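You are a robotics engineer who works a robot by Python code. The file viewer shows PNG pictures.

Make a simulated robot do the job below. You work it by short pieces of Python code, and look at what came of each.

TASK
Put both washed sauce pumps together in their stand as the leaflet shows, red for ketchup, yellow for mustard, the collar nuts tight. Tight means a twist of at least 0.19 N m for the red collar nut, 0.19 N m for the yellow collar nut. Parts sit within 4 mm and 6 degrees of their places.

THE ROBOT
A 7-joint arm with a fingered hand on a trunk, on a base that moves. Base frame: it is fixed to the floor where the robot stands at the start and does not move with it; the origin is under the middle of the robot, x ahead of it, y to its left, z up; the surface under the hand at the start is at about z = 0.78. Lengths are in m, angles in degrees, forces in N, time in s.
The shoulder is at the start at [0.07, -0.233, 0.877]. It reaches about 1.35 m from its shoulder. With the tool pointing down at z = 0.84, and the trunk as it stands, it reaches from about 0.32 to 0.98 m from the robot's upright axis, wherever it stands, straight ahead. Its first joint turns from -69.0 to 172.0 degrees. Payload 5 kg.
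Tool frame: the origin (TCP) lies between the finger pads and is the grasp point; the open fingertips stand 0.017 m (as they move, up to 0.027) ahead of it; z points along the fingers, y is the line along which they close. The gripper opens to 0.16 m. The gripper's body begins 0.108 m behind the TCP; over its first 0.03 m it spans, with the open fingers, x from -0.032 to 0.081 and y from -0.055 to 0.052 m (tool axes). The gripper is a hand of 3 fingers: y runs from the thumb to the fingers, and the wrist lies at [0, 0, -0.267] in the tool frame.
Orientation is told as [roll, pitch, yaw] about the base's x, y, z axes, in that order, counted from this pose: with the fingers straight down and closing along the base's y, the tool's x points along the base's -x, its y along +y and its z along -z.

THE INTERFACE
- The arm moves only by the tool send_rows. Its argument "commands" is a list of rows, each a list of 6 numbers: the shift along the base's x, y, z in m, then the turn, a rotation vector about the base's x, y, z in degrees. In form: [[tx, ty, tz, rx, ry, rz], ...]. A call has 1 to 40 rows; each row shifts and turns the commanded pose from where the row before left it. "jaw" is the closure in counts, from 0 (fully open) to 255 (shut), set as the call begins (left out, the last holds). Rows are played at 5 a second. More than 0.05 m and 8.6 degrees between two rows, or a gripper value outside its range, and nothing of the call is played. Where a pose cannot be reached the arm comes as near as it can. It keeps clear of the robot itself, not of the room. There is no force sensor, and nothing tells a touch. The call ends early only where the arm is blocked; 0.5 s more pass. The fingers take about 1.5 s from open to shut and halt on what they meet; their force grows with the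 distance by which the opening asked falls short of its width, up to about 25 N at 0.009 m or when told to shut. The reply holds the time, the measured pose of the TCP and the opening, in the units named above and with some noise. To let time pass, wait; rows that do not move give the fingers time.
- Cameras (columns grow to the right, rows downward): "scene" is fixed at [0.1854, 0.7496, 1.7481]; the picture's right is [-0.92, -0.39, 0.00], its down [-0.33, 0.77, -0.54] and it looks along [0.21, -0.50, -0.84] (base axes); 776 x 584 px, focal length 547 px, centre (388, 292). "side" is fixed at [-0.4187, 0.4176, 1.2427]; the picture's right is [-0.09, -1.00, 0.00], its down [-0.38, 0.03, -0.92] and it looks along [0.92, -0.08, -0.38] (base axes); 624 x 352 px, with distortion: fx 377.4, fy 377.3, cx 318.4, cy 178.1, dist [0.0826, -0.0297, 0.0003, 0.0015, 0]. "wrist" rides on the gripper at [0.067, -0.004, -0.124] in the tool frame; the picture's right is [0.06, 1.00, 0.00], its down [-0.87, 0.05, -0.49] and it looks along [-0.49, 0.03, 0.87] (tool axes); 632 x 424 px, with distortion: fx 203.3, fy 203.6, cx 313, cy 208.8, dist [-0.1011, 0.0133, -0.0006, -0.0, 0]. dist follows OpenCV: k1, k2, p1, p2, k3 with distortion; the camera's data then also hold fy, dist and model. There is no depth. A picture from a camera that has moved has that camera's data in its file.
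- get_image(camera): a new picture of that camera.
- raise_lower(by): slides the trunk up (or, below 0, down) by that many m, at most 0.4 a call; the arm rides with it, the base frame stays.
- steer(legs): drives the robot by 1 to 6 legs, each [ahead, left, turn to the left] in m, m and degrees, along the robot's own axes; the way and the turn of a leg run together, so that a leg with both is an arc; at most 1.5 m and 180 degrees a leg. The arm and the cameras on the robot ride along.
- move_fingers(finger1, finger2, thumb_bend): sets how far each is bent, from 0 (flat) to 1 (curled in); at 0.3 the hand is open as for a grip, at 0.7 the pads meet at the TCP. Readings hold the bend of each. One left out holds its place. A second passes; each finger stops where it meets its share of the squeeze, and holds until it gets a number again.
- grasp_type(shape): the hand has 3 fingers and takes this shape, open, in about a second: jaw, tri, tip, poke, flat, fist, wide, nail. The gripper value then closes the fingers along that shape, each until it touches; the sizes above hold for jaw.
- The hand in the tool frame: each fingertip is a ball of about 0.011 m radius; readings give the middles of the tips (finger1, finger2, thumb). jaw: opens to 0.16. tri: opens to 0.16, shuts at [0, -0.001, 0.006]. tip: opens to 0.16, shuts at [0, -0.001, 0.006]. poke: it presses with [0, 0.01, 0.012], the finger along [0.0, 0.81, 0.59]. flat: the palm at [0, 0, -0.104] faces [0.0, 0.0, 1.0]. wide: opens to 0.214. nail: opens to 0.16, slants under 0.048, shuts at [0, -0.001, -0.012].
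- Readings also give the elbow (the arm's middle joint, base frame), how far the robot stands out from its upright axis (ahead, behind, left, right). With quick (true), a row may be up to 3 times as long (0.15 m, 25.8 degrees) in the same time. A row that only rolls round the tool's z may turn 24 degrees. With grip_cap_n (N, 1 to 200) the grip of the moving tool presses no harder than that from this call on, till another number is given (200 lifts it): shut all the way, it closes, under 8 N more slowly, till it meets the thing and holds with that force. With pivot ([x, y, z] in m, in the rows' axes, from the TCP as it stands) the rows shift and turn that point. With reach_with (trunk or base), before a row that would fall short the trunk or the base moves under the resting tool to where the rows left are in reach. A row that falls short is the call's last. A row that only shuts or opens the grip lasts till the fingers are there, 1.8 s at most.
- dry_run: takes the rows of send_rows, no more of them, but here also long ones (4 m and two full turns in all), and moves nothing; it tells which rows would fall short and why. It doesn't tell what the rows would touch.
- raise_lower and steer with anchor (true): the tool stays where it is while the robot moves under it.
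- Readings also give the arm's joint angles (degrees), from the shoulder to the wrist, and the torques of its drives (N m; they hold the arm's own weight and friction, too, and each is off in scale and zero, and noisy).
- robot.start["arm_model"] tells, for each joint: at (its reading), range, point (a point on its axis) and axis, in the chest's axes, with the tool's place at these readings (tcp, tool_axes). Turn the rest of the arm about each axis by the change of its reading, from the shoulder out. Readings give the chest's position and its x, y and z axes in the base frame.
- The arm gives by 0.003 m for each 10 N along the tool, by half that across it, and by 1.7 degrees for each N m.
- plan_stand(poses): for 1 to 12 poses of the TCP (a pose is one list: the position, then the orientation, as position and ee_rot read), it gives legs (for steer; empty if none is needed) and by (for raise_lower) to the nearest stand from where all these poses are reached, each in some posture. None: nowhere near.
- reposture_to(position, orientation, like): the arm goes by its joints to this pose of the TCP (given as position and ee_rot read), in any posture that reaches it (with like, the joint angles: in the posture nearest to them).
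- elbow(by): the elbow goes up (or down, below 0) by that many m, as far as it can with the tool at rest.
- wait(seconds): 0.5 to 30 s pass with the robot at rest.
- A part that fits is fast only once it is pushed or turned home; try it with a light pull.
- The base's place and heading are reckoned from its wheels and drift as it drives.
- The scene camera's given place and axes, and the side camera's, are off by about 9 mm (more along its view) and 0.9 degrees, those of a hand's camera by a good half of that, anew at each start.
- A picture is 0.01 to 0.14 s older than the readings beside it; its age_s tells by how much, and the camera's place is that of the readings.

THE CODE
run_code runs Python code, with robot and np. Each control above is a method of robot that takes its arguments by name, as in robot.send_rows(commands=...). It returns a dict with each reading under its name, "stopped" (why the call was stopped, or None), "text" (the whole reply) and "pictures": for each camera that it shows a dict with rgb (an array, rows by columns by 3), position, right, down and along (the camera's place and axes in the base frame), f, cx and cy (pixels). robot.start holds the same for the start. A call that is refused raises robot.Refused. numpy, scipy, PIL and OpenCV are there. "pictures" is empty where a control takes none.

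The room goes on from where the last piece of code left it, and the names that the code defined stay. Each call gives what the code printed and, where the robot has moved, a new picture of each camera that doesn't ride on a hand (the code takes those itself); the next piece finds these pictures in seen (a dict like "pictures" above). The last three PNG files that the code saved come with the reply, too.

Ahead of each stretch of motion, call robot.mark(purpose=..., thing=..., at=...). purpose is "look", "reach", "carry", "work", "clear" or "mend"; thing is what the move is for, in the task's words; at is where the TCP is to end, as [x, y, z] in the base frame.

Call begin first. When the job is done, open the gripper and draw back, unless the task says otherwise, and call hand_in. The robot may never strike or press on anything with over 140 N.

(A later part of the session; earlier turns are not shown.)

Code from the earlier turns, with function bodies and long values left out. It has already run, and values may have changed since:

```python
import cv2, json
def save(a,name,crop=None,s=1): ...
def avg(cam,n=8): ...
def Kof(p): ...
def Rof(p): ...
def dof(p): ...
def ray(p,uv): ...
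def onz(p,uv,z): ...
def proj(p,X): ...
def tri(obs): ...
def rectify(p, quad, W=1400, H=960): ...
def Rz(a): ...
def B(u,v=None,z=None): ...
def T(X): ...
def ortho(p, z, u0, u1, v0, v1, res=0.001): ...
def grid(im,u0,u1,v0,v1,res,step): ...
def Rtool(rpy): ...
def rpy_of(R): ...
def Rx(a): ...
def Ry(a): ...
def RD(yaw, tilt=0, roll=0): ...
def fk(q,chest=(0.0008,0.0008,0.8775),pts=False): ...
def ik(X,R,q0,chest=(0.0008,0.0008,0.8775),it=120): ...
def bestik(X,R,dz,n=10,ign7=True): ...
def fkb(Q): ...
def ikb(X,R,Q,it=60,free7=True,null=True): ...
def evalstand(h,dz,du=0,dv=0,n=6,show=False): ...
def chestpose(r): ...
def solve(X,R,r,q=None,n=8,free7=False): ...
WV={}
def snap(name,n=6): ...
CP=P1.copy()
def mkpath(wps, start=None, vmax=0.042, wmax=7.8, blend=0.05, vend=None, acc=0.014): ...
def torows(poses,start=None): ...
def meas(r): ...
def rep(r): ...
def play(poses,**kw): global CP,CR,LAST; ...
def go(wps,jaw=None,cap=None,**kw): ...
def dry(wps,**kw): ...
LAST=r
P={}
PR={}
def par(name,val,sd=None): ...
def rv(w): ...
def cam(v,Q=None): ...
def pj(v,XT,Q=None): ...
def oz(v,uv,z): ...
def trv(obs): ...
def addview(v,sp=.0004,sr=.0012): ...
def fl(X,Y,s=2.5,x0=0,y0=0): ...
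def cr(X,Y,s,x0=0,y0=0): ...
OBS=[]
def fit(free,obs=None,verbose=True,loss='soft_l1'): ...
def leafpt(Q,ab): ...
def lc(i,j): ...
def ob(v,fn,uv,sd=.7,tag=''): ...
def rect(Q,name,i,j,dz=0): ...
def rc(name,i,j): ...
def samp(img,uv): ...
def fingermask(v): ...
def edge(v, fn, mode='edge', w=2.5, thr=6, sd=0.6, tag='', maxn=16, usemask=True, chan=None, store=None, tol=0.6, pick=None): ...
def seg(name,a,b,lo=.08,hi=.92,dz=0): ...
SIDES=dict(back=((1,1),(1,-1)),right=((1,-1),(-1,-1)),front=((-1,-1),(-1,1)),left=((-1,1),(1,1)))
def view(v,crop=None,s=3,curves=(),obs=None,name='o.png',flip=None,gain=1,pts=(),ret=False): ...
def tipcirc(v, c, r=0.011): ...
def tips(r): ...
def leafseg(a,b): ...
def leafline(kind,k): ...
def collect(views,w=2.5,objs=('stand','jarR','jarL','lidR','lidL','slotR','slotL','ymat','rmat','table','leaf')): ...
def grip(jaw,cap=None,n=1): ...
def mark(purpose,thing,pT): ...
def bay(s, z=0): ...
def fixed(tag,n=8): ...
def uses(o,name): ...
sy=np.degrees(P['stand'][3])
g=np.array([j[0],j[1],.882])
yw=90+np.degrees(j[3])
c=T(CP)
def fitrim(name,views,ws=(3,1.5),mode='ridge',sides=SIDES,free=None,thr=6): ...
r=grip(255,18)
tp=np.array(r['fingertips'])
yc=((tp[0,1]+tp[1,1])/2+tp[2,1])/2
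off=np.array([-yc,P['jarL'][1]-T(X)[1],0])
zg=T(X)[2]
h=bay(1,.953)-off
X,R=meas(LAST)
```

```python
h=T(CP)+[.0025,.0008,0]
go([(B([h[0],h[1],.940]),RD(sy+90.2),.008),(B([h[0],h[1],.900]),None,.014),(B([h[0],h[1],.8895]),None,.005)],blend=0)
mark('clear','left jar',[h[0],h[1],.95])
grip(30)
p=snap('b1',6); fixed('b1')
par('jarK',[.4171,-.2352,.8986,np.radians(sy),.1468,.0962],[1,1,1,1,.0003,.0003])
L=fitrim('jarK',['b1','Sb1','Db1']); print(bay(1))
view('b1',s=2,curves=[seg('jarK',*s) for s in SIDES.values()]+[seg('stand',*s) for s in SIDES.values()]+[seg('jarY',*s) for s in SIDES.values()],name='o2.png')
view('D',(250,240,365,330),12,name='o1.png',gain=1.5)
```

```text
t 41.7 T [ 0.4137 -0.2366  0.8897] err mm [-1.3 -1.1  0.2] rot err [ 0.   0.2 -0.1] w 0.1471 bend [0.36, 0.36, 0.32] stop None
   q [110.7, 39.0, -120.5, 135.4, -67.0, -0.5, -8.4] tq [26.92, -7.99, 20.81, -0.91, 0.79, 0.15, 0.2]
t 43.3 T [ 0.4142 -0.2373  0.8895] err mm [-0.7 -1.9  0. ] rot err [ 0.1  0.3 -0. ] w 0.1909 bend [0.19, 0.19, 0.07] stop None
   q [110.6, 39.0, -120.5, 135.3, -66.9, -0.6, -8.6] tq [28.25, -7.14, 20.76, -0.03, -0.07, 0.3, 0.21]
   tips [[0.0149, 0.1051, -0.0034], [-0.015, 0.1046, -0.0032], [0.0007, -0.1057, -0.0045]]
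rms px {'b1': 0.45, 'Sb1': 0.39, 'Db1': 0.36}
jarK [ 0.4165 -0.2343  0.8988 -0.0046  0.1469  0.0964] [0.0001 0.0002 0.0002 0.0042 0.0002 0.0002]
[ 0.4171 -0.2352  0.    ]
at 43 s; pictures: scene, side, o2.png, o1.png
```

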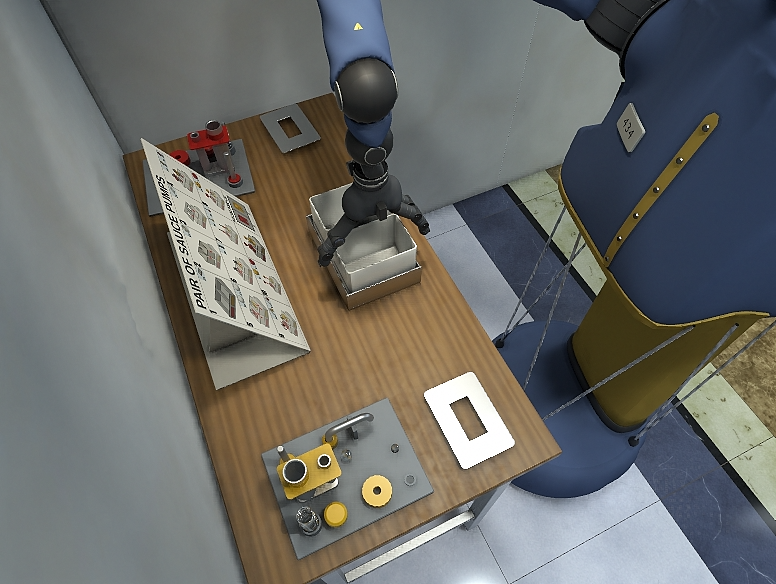

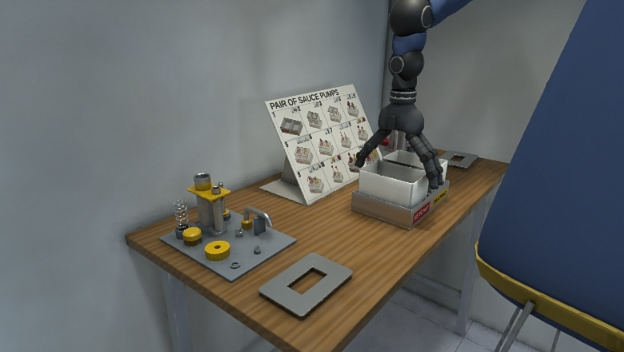

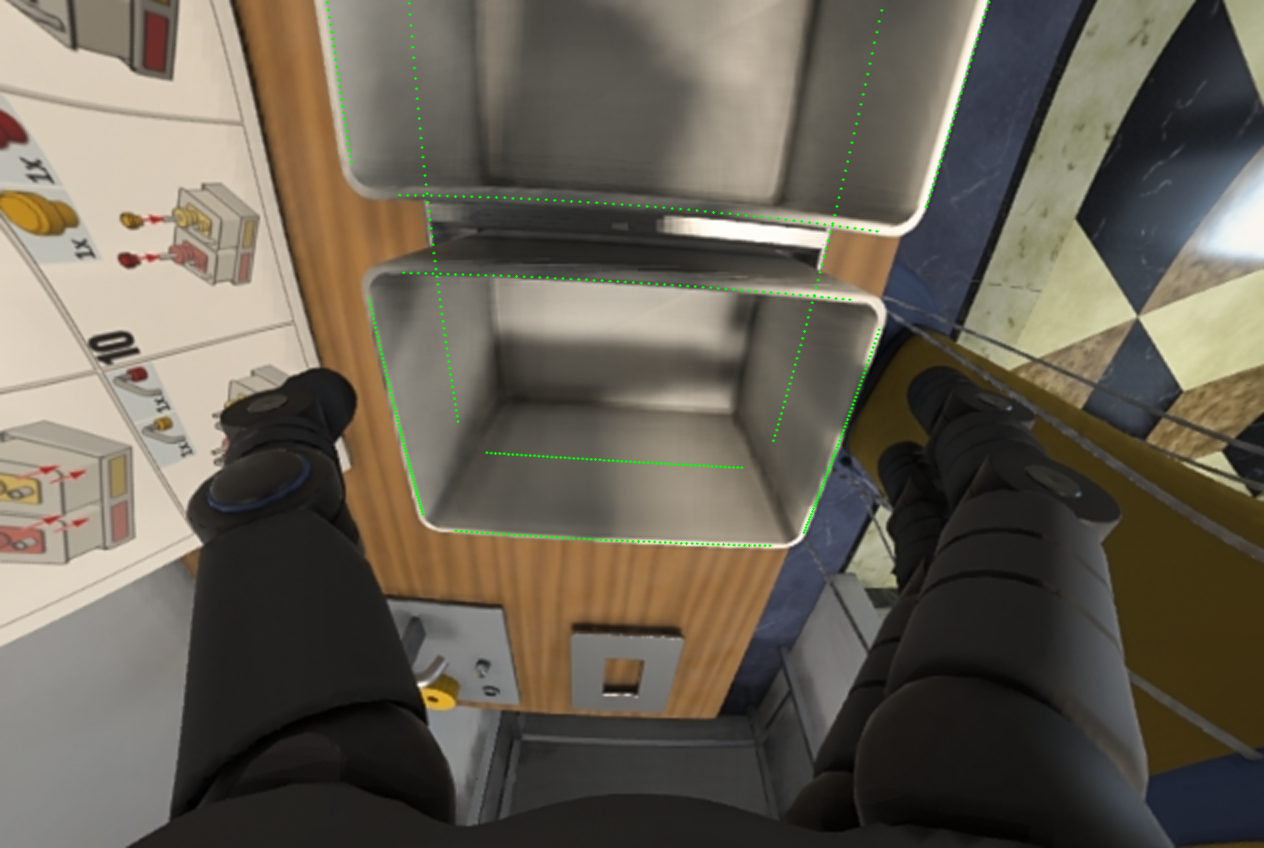

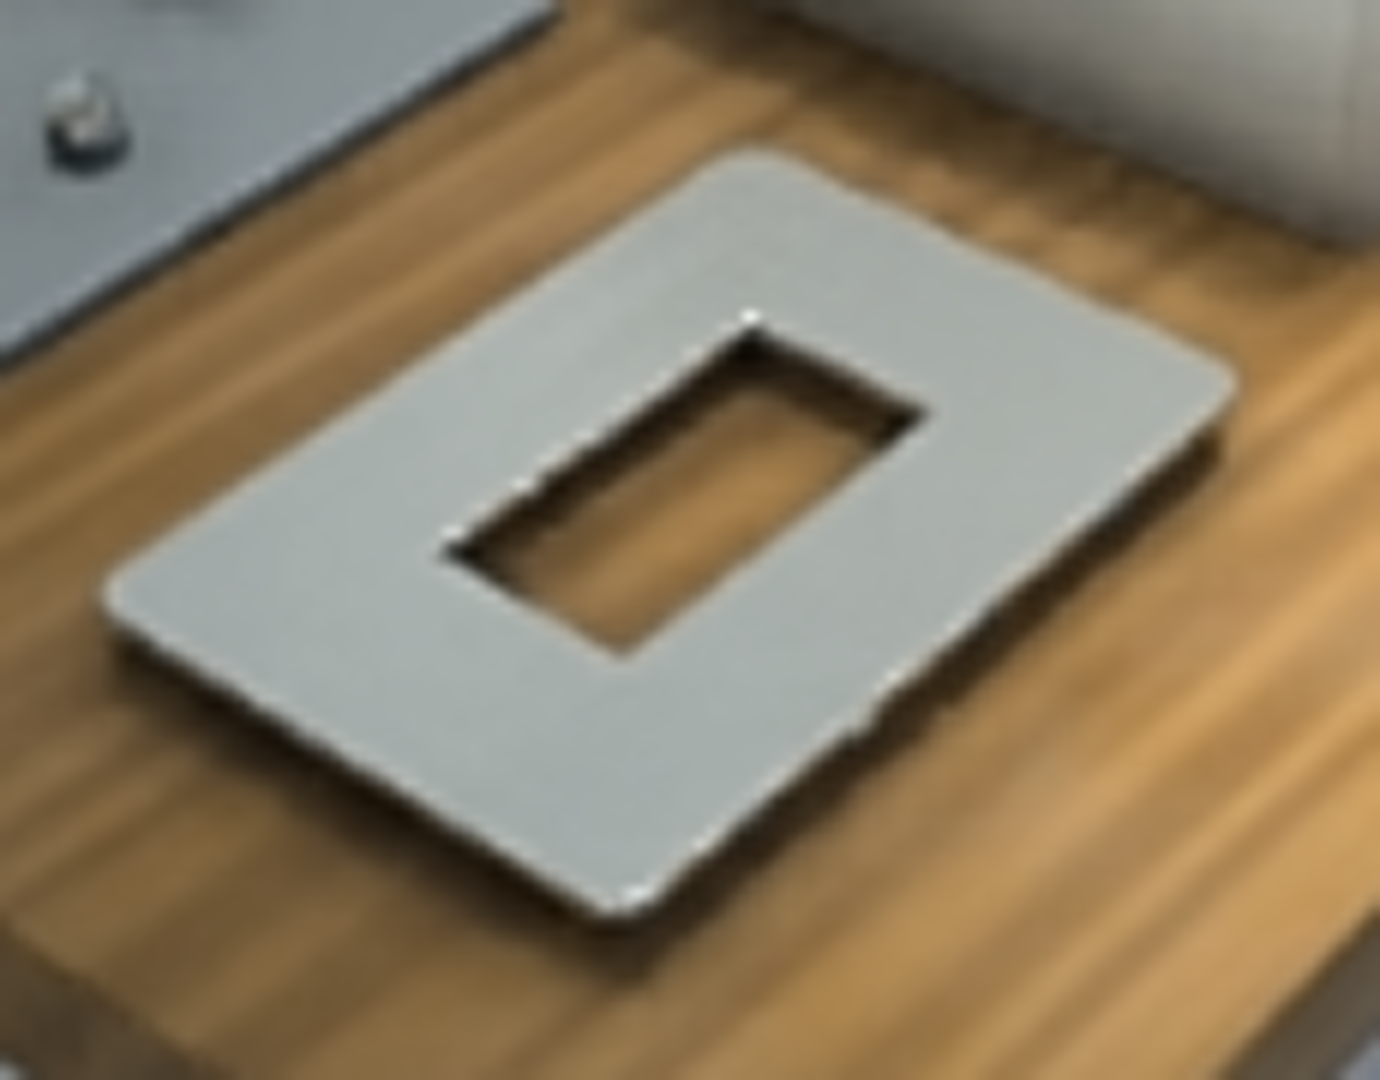

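```python
def orth(v,z,u0,u1,v0,v1,res=.001): return ortho(cam(v),z,u0,u1,v0,v1,res)
def hp(a,s=8):
    g=a.mean(2); g=np.log(np.maximum(g,5)); return cv2.GaussianBlur(g,(0,0),1.2)-cv2.GaussianBlur(g,(0,0),s)
def sweep(va,vb,reg,zs=np.arange(.776,.794,.0005)):
    sc=[]
    for z in zs:
        a=hp(orth(va,z,*reg)); b=hp(orth(vb,z,*reg)); sc.append(np.corrcoef(a.ravel(),b.ravel())[0,1])
    i=int(np.argmax(sc)); return round(zs[i],4),round(sc[i],2)
for va,vb,reg in [('a4','a3',(.33,.40,-.64,-.46)),('a4','a1',(.36,.41,-.64,-.46)),('a2','a1',(.545,.595,-.44,-.2)),('a2','a3',(.53,.58,-.38,-.25)),('a2','S',(.545,.595,-.42,-.15)),('a4','S',(.31,.39,-.64,-.48)),('a4','a3',(.49,.54,-.80,-.68)),
   ('a9','S',(.52,.59,-.15,-.03)),('a9','a1',(.53,.59,-.15,-.03)),('a6','a3',(.31,.40,-.56,-.46)),('a6','a2',(.545,.595,-.5,-.35)),('D','S',(.46,.50,.05,.22)),('D','S',(.29,.33,-.1,.2)),('D','a9',(.53,.59,-.15,-.03))]:
    print(va,vb,reg,sweep(va,vb,reg))
print('wall',oz('S',[[440,209],[470,200],[500,189],[550,170]],0.0))
```

```text
a4 a3 (0.33, 0.4, -0.64, -0.46) (np.float64(0.7805), np.float64(0.97))
a4 a1 (0.36, 0.41, -0.64, -0.46) (np.float64(0.7915), np.float64(0.65))
a2 a1 (0.545, 0.595, -0.44, -0.2) (np.float64(0.794), np.float64(0.07))
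a2 a3 (0.53, 0.58, -0.38, -0.25) (np.float64(0.7845), np.float64(0.16))
a2 S (0.545, 0.595, -0.42, -0.15) (np.float64(0.776), np.float64(0.06))
a4 S (0.31, 0.39, -0.64, -0.48) (np.float64(0.791), np.float64(0.13))
a4 a3 (0.49, 0.54, -0.8, -0.68) (np.float64(0.7835), np.float64(0.35))
a9 S (0.52, 0.59, -0.15, -0.03) (np.float64(0.783), np.float64(0.36))
a9 a1 (0.53, 0.59, -0.15, -0.03) (np.float64(0.7865), np.float64(0.37))
a6 a3 (0.31, 0.4, -0.56, -0.46) (np.float64(0.776), np.float64(0.21))
a6 a2 (0.545, 0.595, -0.5, -0.35) (np.float64(0.794), np.float64(0.24))
D S (0.46, 0.5, 0.05, 0.22) (np.float64(0.782), np.float64(0.35))
D S (0.29, 0.33, -0.1, 0.2) (np.float64(0.7825), np.float64(0.35))
D a9 (0.53, 0.59, -0.15, -0.03) (np.float64(0.7835), np.float64(0.1))
wall [[-0.1839 -0.9064  0.    ]
 [-0.3229 -0.8941  0.    ]
 [-0.4712 -0.8914  0.    ]
 [-0.7303 -0.89    0.    ]]
at 43 s; pictures: none, as the robot has not moved
```

```python
def botseg(name,a,b,hk,grow):
    def f(Q,t):
        c=Q[name].copy(); c[4:]+=grow; c[2]-=Q[hk][0]; A=rect({name:c},name,*a); Bb=rect({name:c},name,*b); return A+(.12+.76*t)[:,None]*(Bb-A)
    return f
for v,nm,sides in [('Db0','jarH',['left','front']),('D','jarL',['left','front']),('S','jarL',['left','back']),('a4','jarR',['front']),('a9','jarL',['right']),('a1','jarR',['left']),('a1','jarL',['right'])]:
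    for s_ in sides:
        par('H',[.107]); L=[]
        n=edge(v,botseg(nm,*SIDES[s_],'H',.0033),w=2.5,thr=3,store=L)
        if n: SD,_=fit(['H'],L,verbose=False); print(v,nm,s_,n,P['H'],SD['H'],'z',P[nm][2]-P['H'])
del P['H']
view('Db1',(345,140,460,235),10,name='o1.png',gain=1.5,curves=[(lambda Q,t,s_=s_,z=z: seg('stand',*SIDES[s_],0,1,z-Q['stand'][2])(Q,t)+np.array([-.0015,.0015,0])) for s_ in ('left','front') for z in (.8373,.784)])
```

```text
Db0 jarH left 42 [0.1057] [0.0005] z [0.8533]
Db0 jarH front 16 [0.1058] [0.001] z [0.8532]
D jarL left 45 [0.1052] [0.0004] z [0.7862]
D jarL front 20 [0.1056] [0.0009] z [0.7858]
S jarL left 57 [0.1053] [0.0008] z [0.7861]
S jarL back 35 [0.1073] [0.0021] z [0.7841]
a4 jarR front 112 [0.0967] [0.0018] z [0.7952]
a9 jarL right 98 [0.1153] [0.0018] z [0.776]
a1 jarR left 22 [0.0972] [0.0015] z [0.7947]
a1 jarL right 51 [0.1064] [0.0007] z [0.785]
at 43 s; pictures: o1.png
```

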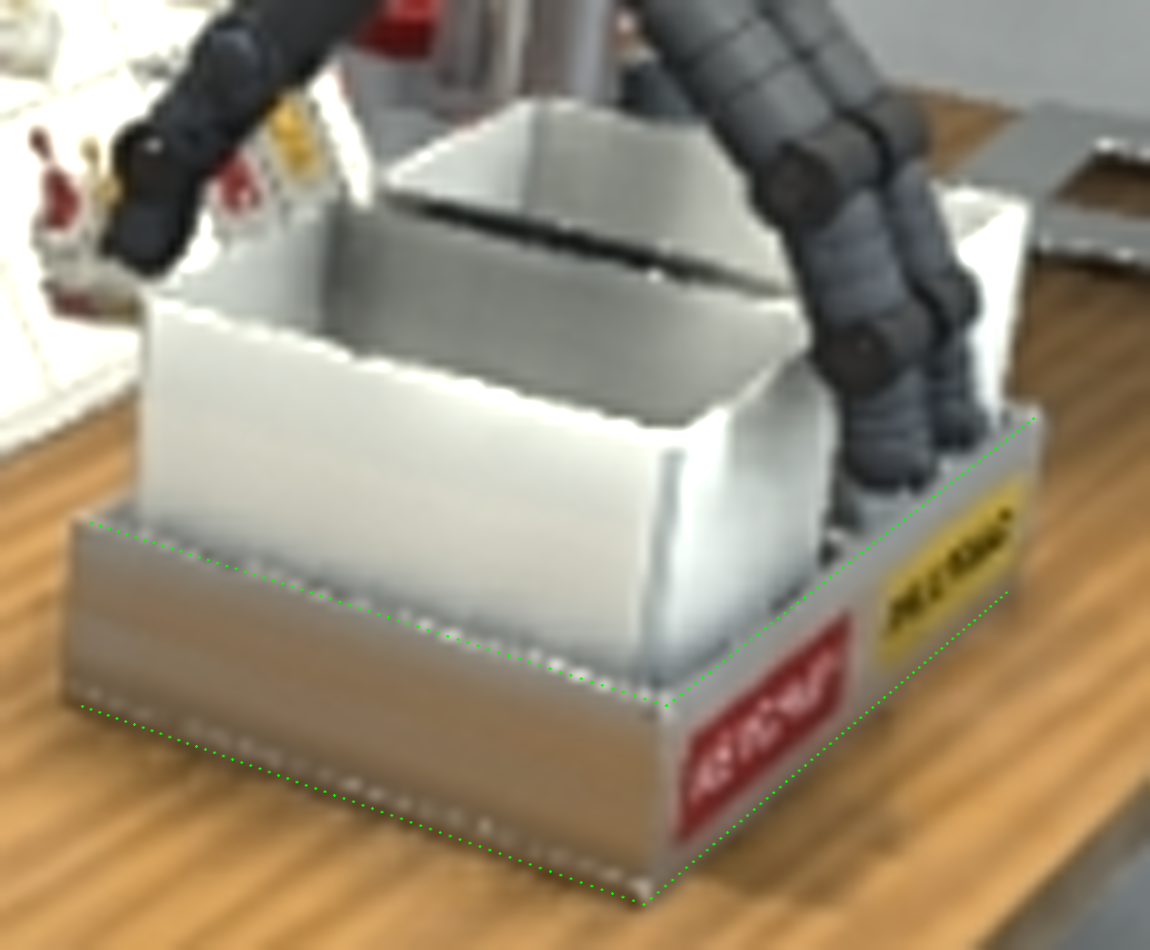

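```python
ZT=.785
j=P['lidL']; g=np.array([j[0],j[1],.8015]); yw=np.degrees(j[3]); c=T(CP)
mark('reach','left lid',g)
go([(B([c[0],c[1]+.01,.95]),RD(sy+88)),(B([g[0],g[1]-.02,.93]),RD(yw+8)),(B([g[0],g[1],.87]),RD(yw))],blend=.04,jaw=40)
p=snap('b2',8)
view('b2',s=2.4,curves=[seg('lidL',*s) for s in SIDES.values()]+[seg('slotL',*s) for s in SIDES.values()]+[seg('ymat',*s) for s in SIDES.values()],name='o1.png'); print(LAST['fingertips'])
```

```text
t 46.9 T [0.3995 0.133  0.8715] err mm [0.5 1.6 1.5] rot err [0.1 0.4 0.1] w 0.1767 bend [0.22, 0.22, 0.19] stop None
   q [103.3, -3.0, -107.6, 121.9, -67.8, 2.1, 113.2] tq [30.6, 7.48, 24.2, -0.67, 0.1, 0.4, 0.18]
[[0.0149, 0.1012, -0.0003], [-0.015, 0.1013, 0.0014], [-0.0003, -0.1032, -0.0005]]
at 47 s; pictures: scene, side, o1.png
```

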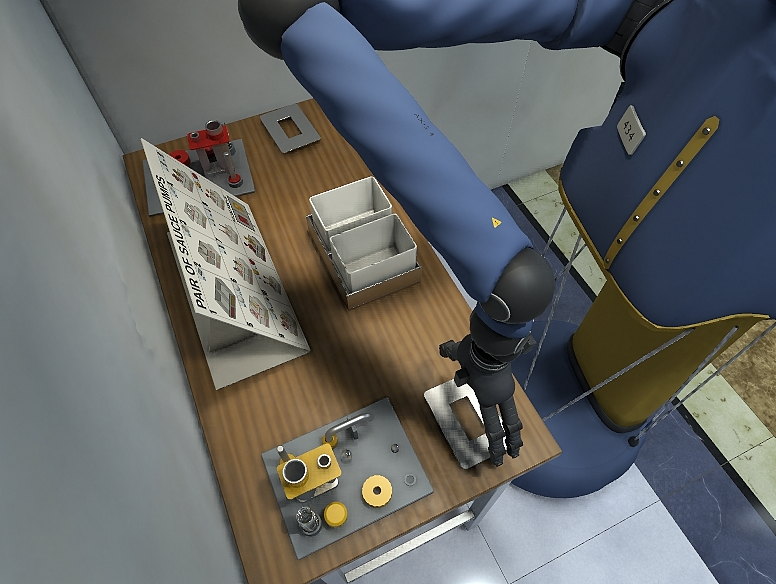

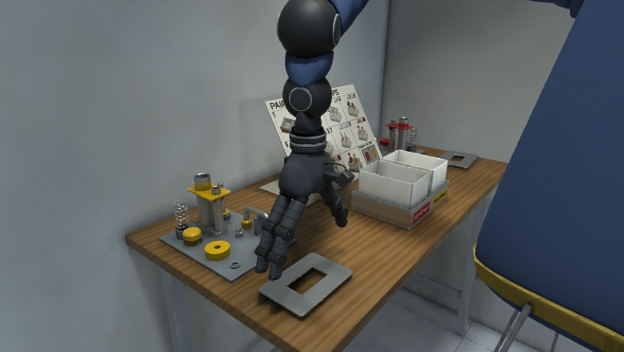

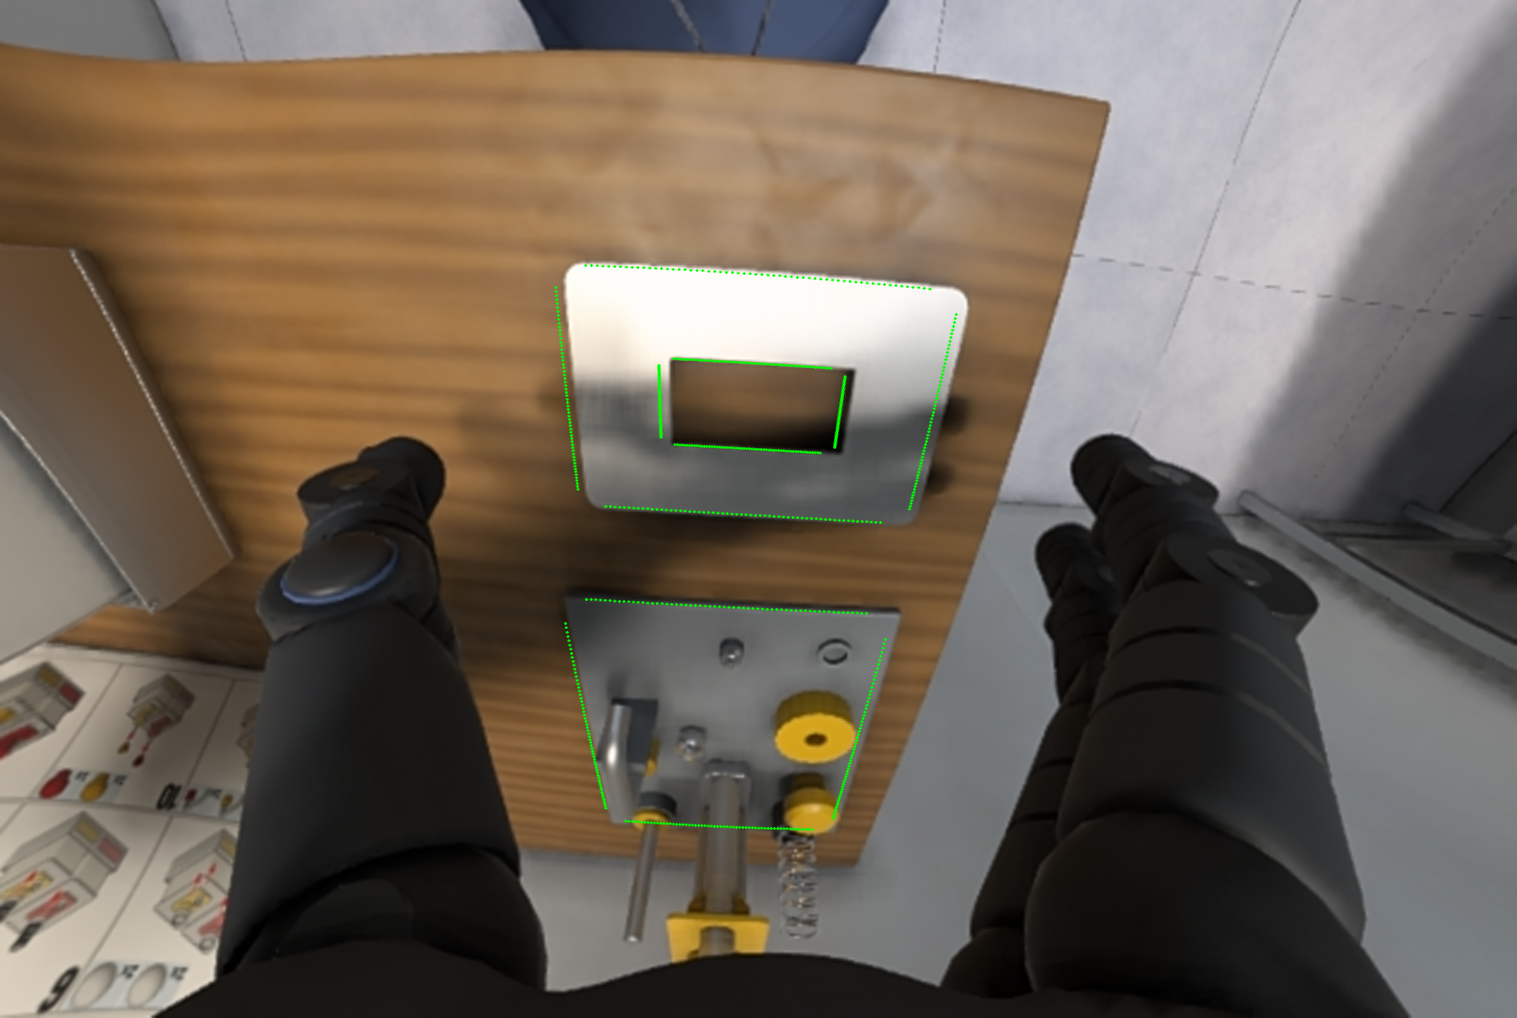

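```python
par('lidH',[.399,.1354,.7934,np.radians(yw),.1065,.157],[1,1,.001,1,.002,.002]); par('slotH',[.399,.1354,.7934,np.radians(yw),.0378,.0765],[1,1,.001,1,.002,.002])
L=fitrim('lidH',['b2'],mode='edge',ws=(2.5,1.5)); L=fitrim('slotH',['b2'],mode='edge',ws=(2.5,1.5))
# test: free pose of this view against the map
addview('b2',.004,.006); P['n_b2'][:3]=B([0,-.004,0])
n0=len(OBS); collect(['b2'],2,('lidL','slotL','ymat','leaf'))
SD,pr=fit(['n_b2'],OBS[n0:],loss='cauchy'); print(T(P['n_b2'][:3]),T(P['n_b2'][3:]),SD)
B2OBS=OBS[n0:]; del OBS[n0:]; del P['n_b2']
p=robot.get_image(camera='wrist')['pictures']['wrist']; print(p['age_s'],np.abs(p['rgb']-WV['b2']['rgb']).mean())
fixed('b2')
view('Sb2',(420,320,550,480),7,[tipcirc('Sb2',c) for c in tips(LAST)],gain=1.5,name='o1.png')
view('Db2',(240,170,360,290),8,[tipcirc('Db2',c) for c in tips(LAST)],gain=1.8,name='o2.png')
```

```text
rms px {'b2': 0.08}
lidH [ 0.399   0.1355  0.794  -0.0168  0.1085  0.1586] [0.0004 0.0002 0.0009 0.004  0.0006 0.0008]
rms px {'b2': 0.12}
slotH [ 0.3986  0.1354  0.7934 -0.0145  0.0382  0.0766] [0.0004 0.0002 0.001  0.009  0.0004 0.0005]
b2 {'lidL': 384, 'slotL': 65, 'ymat': 158, 'leaf': 326}
rms px {'b2': 0.45}
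[ 0.0011 -0.0037 -0.0015] [-0.001   0.0019 -0.0005] {'n_b2': array([0.0003, 0.0004, 0.0005, 0.0015, 0.0012, 0.0006])}
0.037 1.0218643
at 47 s; pictures: o1.png, o2.png
```

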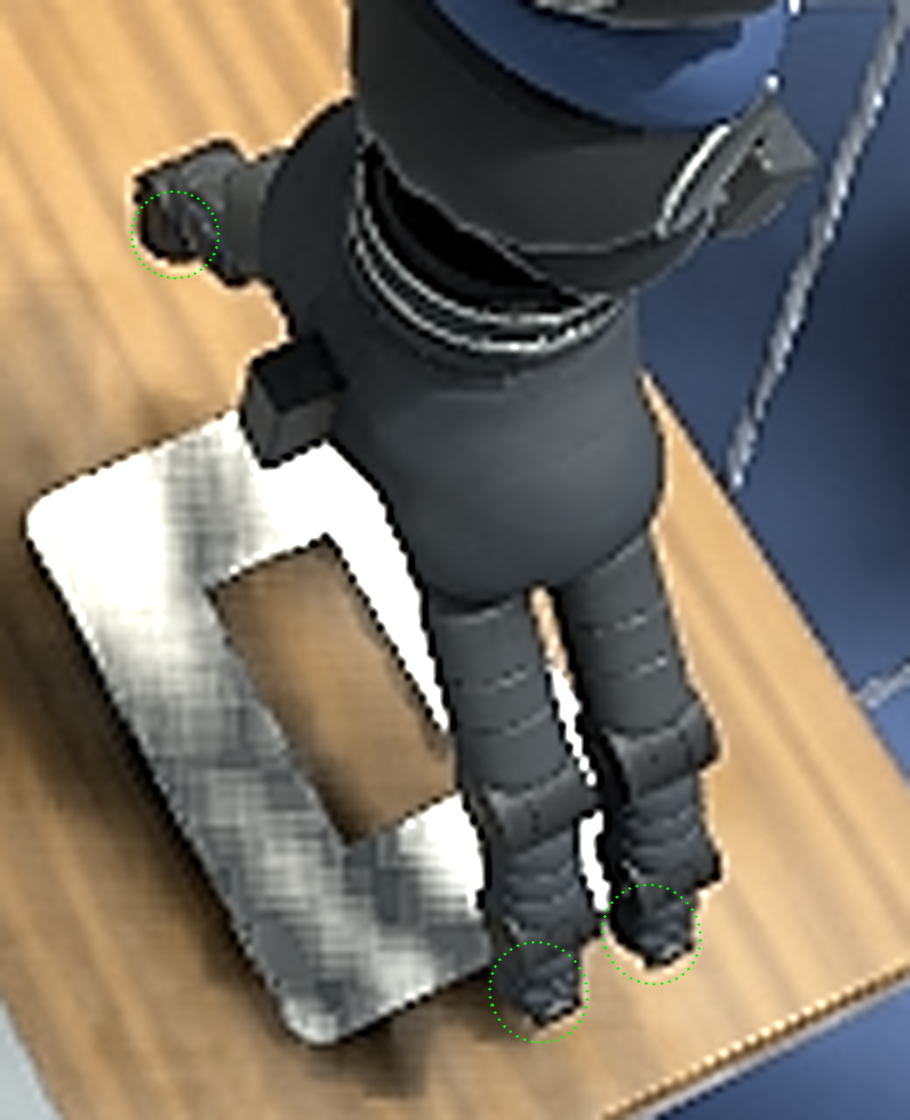

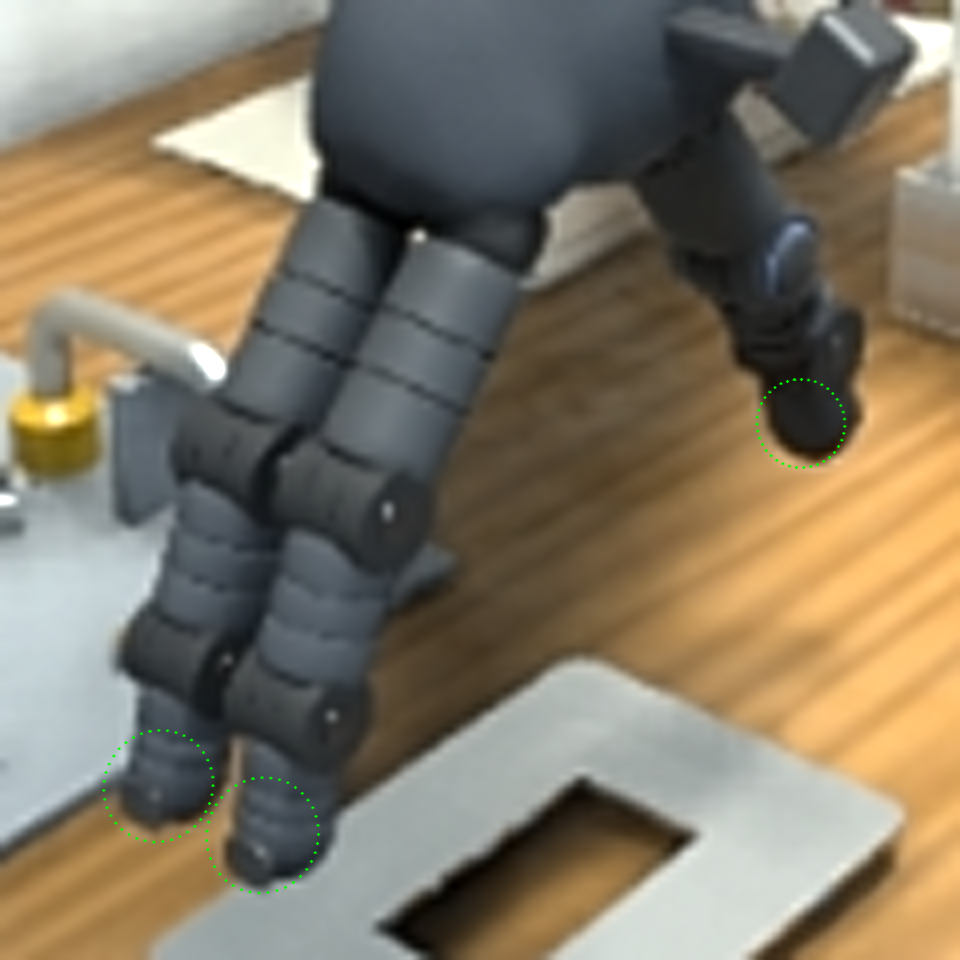

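```python
def err(): return T(meas(LAST)[0]-CP)
def TM(): return T(meas(LAST)[0])
g=np.array([.3988,.1355,.802]); yw=np.degrees(-.016)
e=err()
go([(B(g-[e[0],e[1],0]+[0,0,.02]),RD(yw),.02),(B(g-[e[0],e[1],.0012]),RD(yw),.008)],blend=0)
p=snap('b3',4); print(LAST['fingertips'])
r=grip(255,14)
p=snap('b4',6); fixed('b4')
save(np.vstack([WV['b3']['rgb'][90:300,110:520],WV['b4']['rgb'][90:300,110:520]])*1.3,'w.png',s=3)
view('Db4',(240,215,370,330),9,gain=1.8,name='o2.png')
```

```text
t 48.5 T [0.3979 0.1335 0.8012] err mm [-0.4 -0.5  0.4] rot err [0.2 0.2 0. ] w 0.1767 bend [0.22, 0.22, 0.19] stop None
   q [98.1, -4.5, -112.6, 119.3, -65.8, -4.0, 111.2] tq [30.88, 4.41, 23.93, 1.15, 0.16, 0.29, 0.23]
[[0.0149, 0.1012, -0.0003], [-0.015, 0.1013, 0.0014], [-0.0003, -0.1032, -0.0005]]
t 50.0 T [0.3977 0.1338 0.8027] err mm [-0.6 -0.1  1.9] rot err [0.2 0.2 0. ] w 0.1528 bend [0.32, 0.32, 0.32] stop None
   q [98.2, -4.5, -112.5, 119.3, -65.9, -3.8, 111.2] tq [30.23, 4.09, 21.96, 1.21, -0.3, 0.38, 0.24]
   tips [[0.0148, 0.086, 0.0071], [-0.0152, 0.0858, 0.0065], [0.0, -0.0877, 0.0048]]
at 50 s; pictures: scene, side, w.png, o2.png
```

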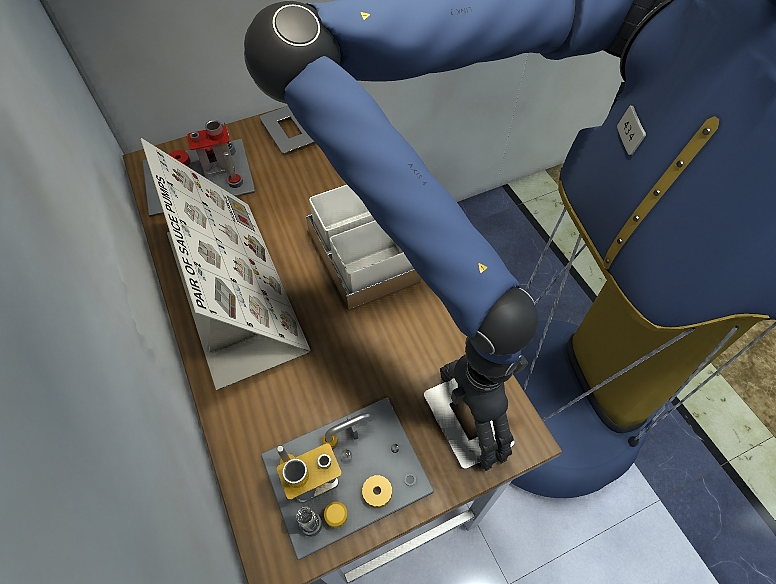

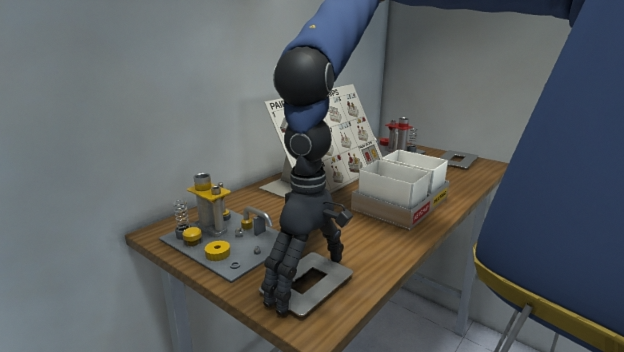

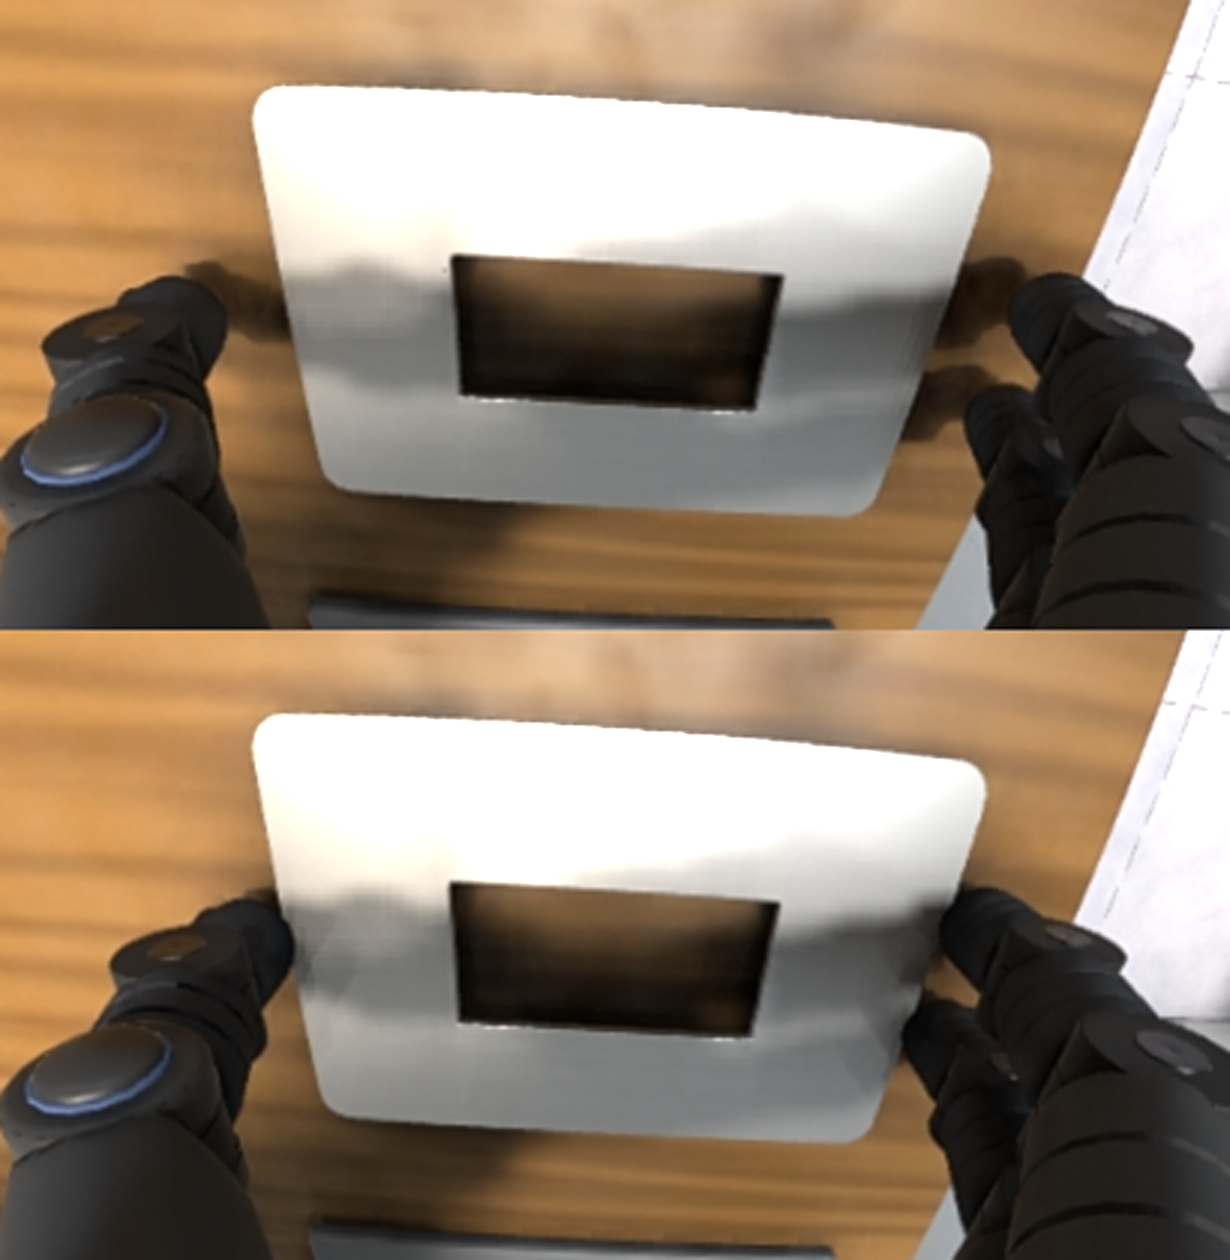

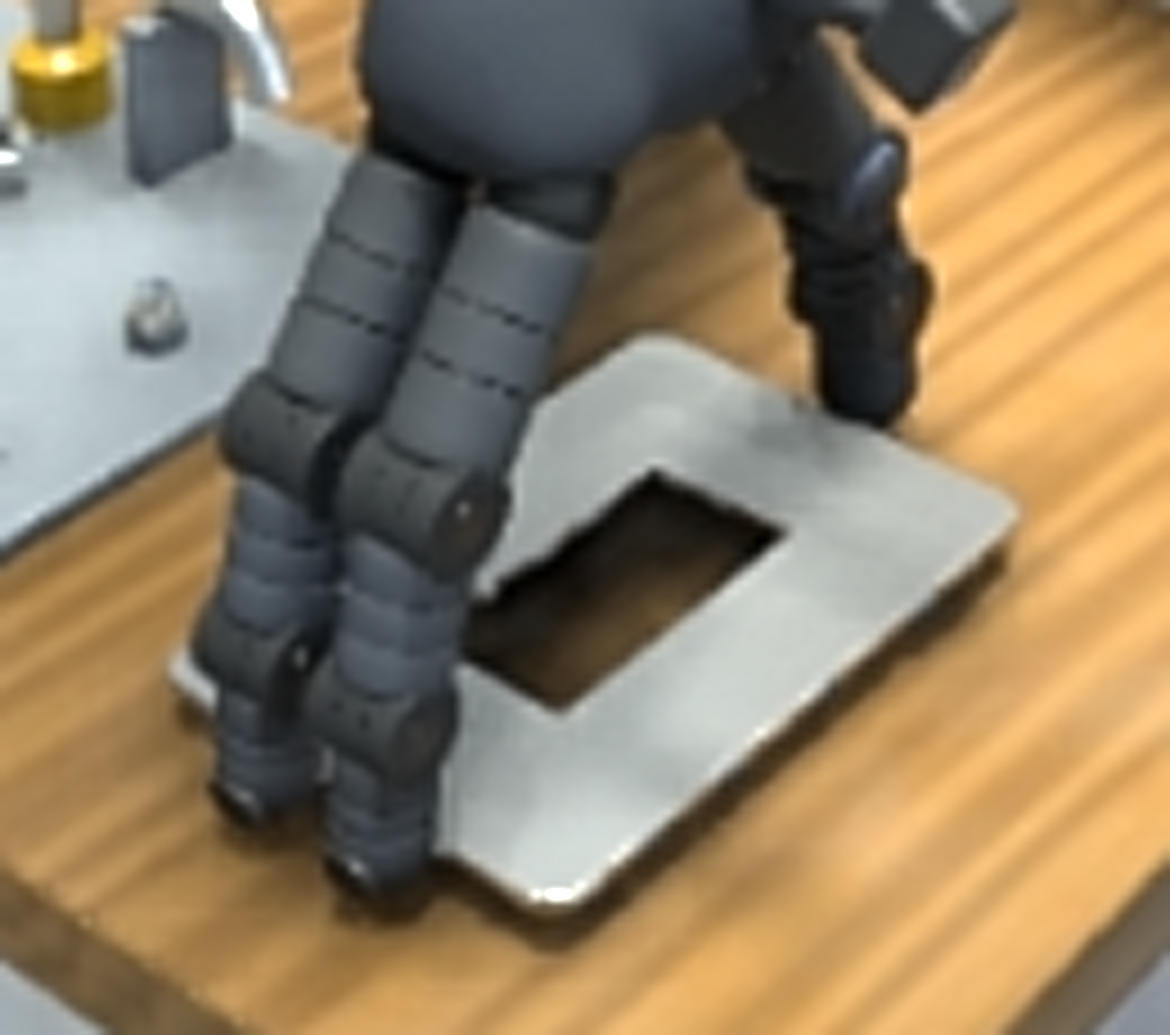

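```python
mark('carry','left lid',bay(1,.909))
def rect6(Q,name,i,j,sz):
    c=Q[name]; R=Rz(np.degrees(c[3]))@Ry(np.degrees(c[4]))@Rx(np.degrees(c[5])); return c[:3]+R@np.array([i*sz[0]/2,j*sz[1]/2,0])
def seg6(name,a,b,sz,lo=.1,hi=.9):
    def f(Q,t):
        A=rect6(Q,name,*a,sz); Bb=rect6(Q,name,*b,sz); return A+(lo+(hi-lo)*t)[:,None]*(Bb-A)
    return f
LSZ=(.1080,.1582); SSZ=(.0381,.0765)
def fitlid(v,c,yaw,name='lid6',ws=(4,2,1.2),extra=()):
    par(name,list(c)+[np.radians(yaw),0,0])
    for w in ws:
        L=[]
        for vv in (v,)+tuple(extra):
            for sz in (LSZ,SSZ):
                for k in SIDES.values(): edge(vv,seg6(name,*k,sz),w=w,thr=5,maxn=6,store=L,sd=.4 if vv==v else 1)
        SD,pr=fit([name],L,loss='cauchy',verbose=(w==ws[-1]))
    print(name,P[name][:3],np.degrees(P[name][3:]),SD[name][:3]); return [seg6(name,*k,sz) for sz in (LSZ,SSZ) for k in SIDES.values()]
cv=fitlid('b4',[.3988,.1355,.794],yw); print('rel',P['lid6'][:3]-TM())
go([(B(T(CP)+[0,0,.025]),None,.007)])
p=snap('b5',6)
cv=fitlid('b5',TM()+[.001,.001,-.009],yw); print('rel',P['lid6'][:3]-TM())
view('b5',(110,70,520,300),3,cv,name='o1.png')
```

```text
rms px {'b4': 0.39}
lid6 [0.3996 0.1337 0.7928] [-0.9865 -0.5202 -0.2679] [0.0001 0.0002 0.0002]
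rel [ 0.0019 -0.0001 -0.0099]
t 51.3 T [0.399  0.1352 0.8255] err mm [ 0.7  1.3 -0.3] rot err [0.2 0.2 0. ] w 0.1333 bend [0.37, 0.37, 0.36] stop None
   q [100.3, -4.0, -111.0, 120.4, -66.1, -1.8, 112.1] tq [30.59, 4.72, 23.96, 0.56, -0.04, 0.39, 0.18]
Traceback (most recent call last):
  File "code34", line 22, in <module>
    cv=fitlid('b5',TM()+[.001,.001,-.009],yw); print('rel',P['lid6'][:3]-TM())
  File "code34", line 17, in fitlid
    SD,pr=fit([name],L,loss='cauchy',verbose=(w==ws[-1]))
          ~~~^^^^^^^^^^^^^^^^^^^^^^^^^^^^^^^^^^^^^^^^^^^^
  File "code17", line 44, in fit
    s=least_squares(res,x0,method='lm' if len(res(x0))>=len(x0) else 'trf',x_scale='jac',max_nfev=40*len(x0),xtol=1e-7,ftol=1e-6)
                                              ~~~^^^^
  File "code17", line 40, in res
    o=np.concatenate(o);
ValueError: need at least one array to concatenate
at 52 s; pictures: scene, side
```

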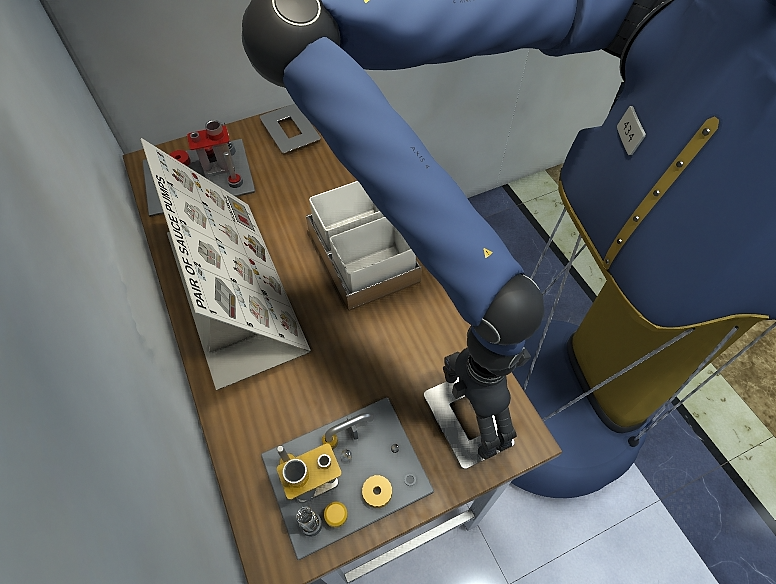

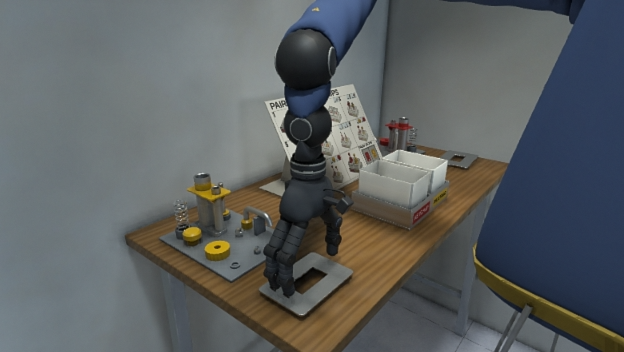

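```python
cv=fitlid('b5',[.3996,.1337,.7928],yw)
lc_=P['lid6'].copy(); yw=np.degrees(lc_[3])
g=lc_[:3]+Rz(yw)@np.array([-.0365,0,0])
mark('mend','left lid',[g[0],g[1],.79])
r=robot.grasp_type(shape='nail'); LAST=r; rep(r); print(r['fingertips'])
go([(B([g[0],g[1],.828]),RD(90+yw))],jaw=183)
print(LAST['fingertips'])
p=snap('b6',8); fixed('b6')
view('b6',s=2.2,curves=cv+[tipcirc('b6',c) for c in tips(LAST)],gain=1.3,name='o1.png')
view('Db6',(260,200,380,320),9,[tipcirc('Db6',c) for c in tips(LAST)],gain=2,name='o2.png')
```

```text
rms px {'b5': 0.31}
lid6 [0.3979 0.1356 0.7923] [-0.9968 -0.2722 -0.1884] [0.0001 0.0002 0.0002]
t 52.7 T [0.3989 0.1354 0.8255] err mm [ 0.7  1.5 -0.3] rot err [0.2 0.2 0. ] w 0.1595 bend [0.31, 0.3, 0.31] stop None
   q [100.3, -4.1, -111.0, 120.4, -66.1, -1.8, 112.1] tq [30.57, 6.03, 23.62, 0.3, -0.02, 0.29, 0.23]
[[0.0151, 0.0887, 0.0066], [-0.015, 0.0894, 0.0067], [-0.0005, -0.0904, 0.005]]
t 56.0 T [0.3625 0.1365 0.8283] err mm [1.1 0.3 0.3] rot err [ 0.3  0.2 -0.1] w 0.0471 bend [0.63, 0.63, 0.5] stop None
   q [105.2, -7.8, -115.0, 124.3, -59.2, -1.9, 28.2] tq [28.82, 9.38, 21.71, 0.67, -0.04, 0.3, 0.23]
[[0.015, 0.0323, -0.0119], [-0.0148, 0.0333, -0.0119], [0.0, -0.0346, -0.0129]]
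at 56 s; pictures: scene, side, o1.png, o2.png
```

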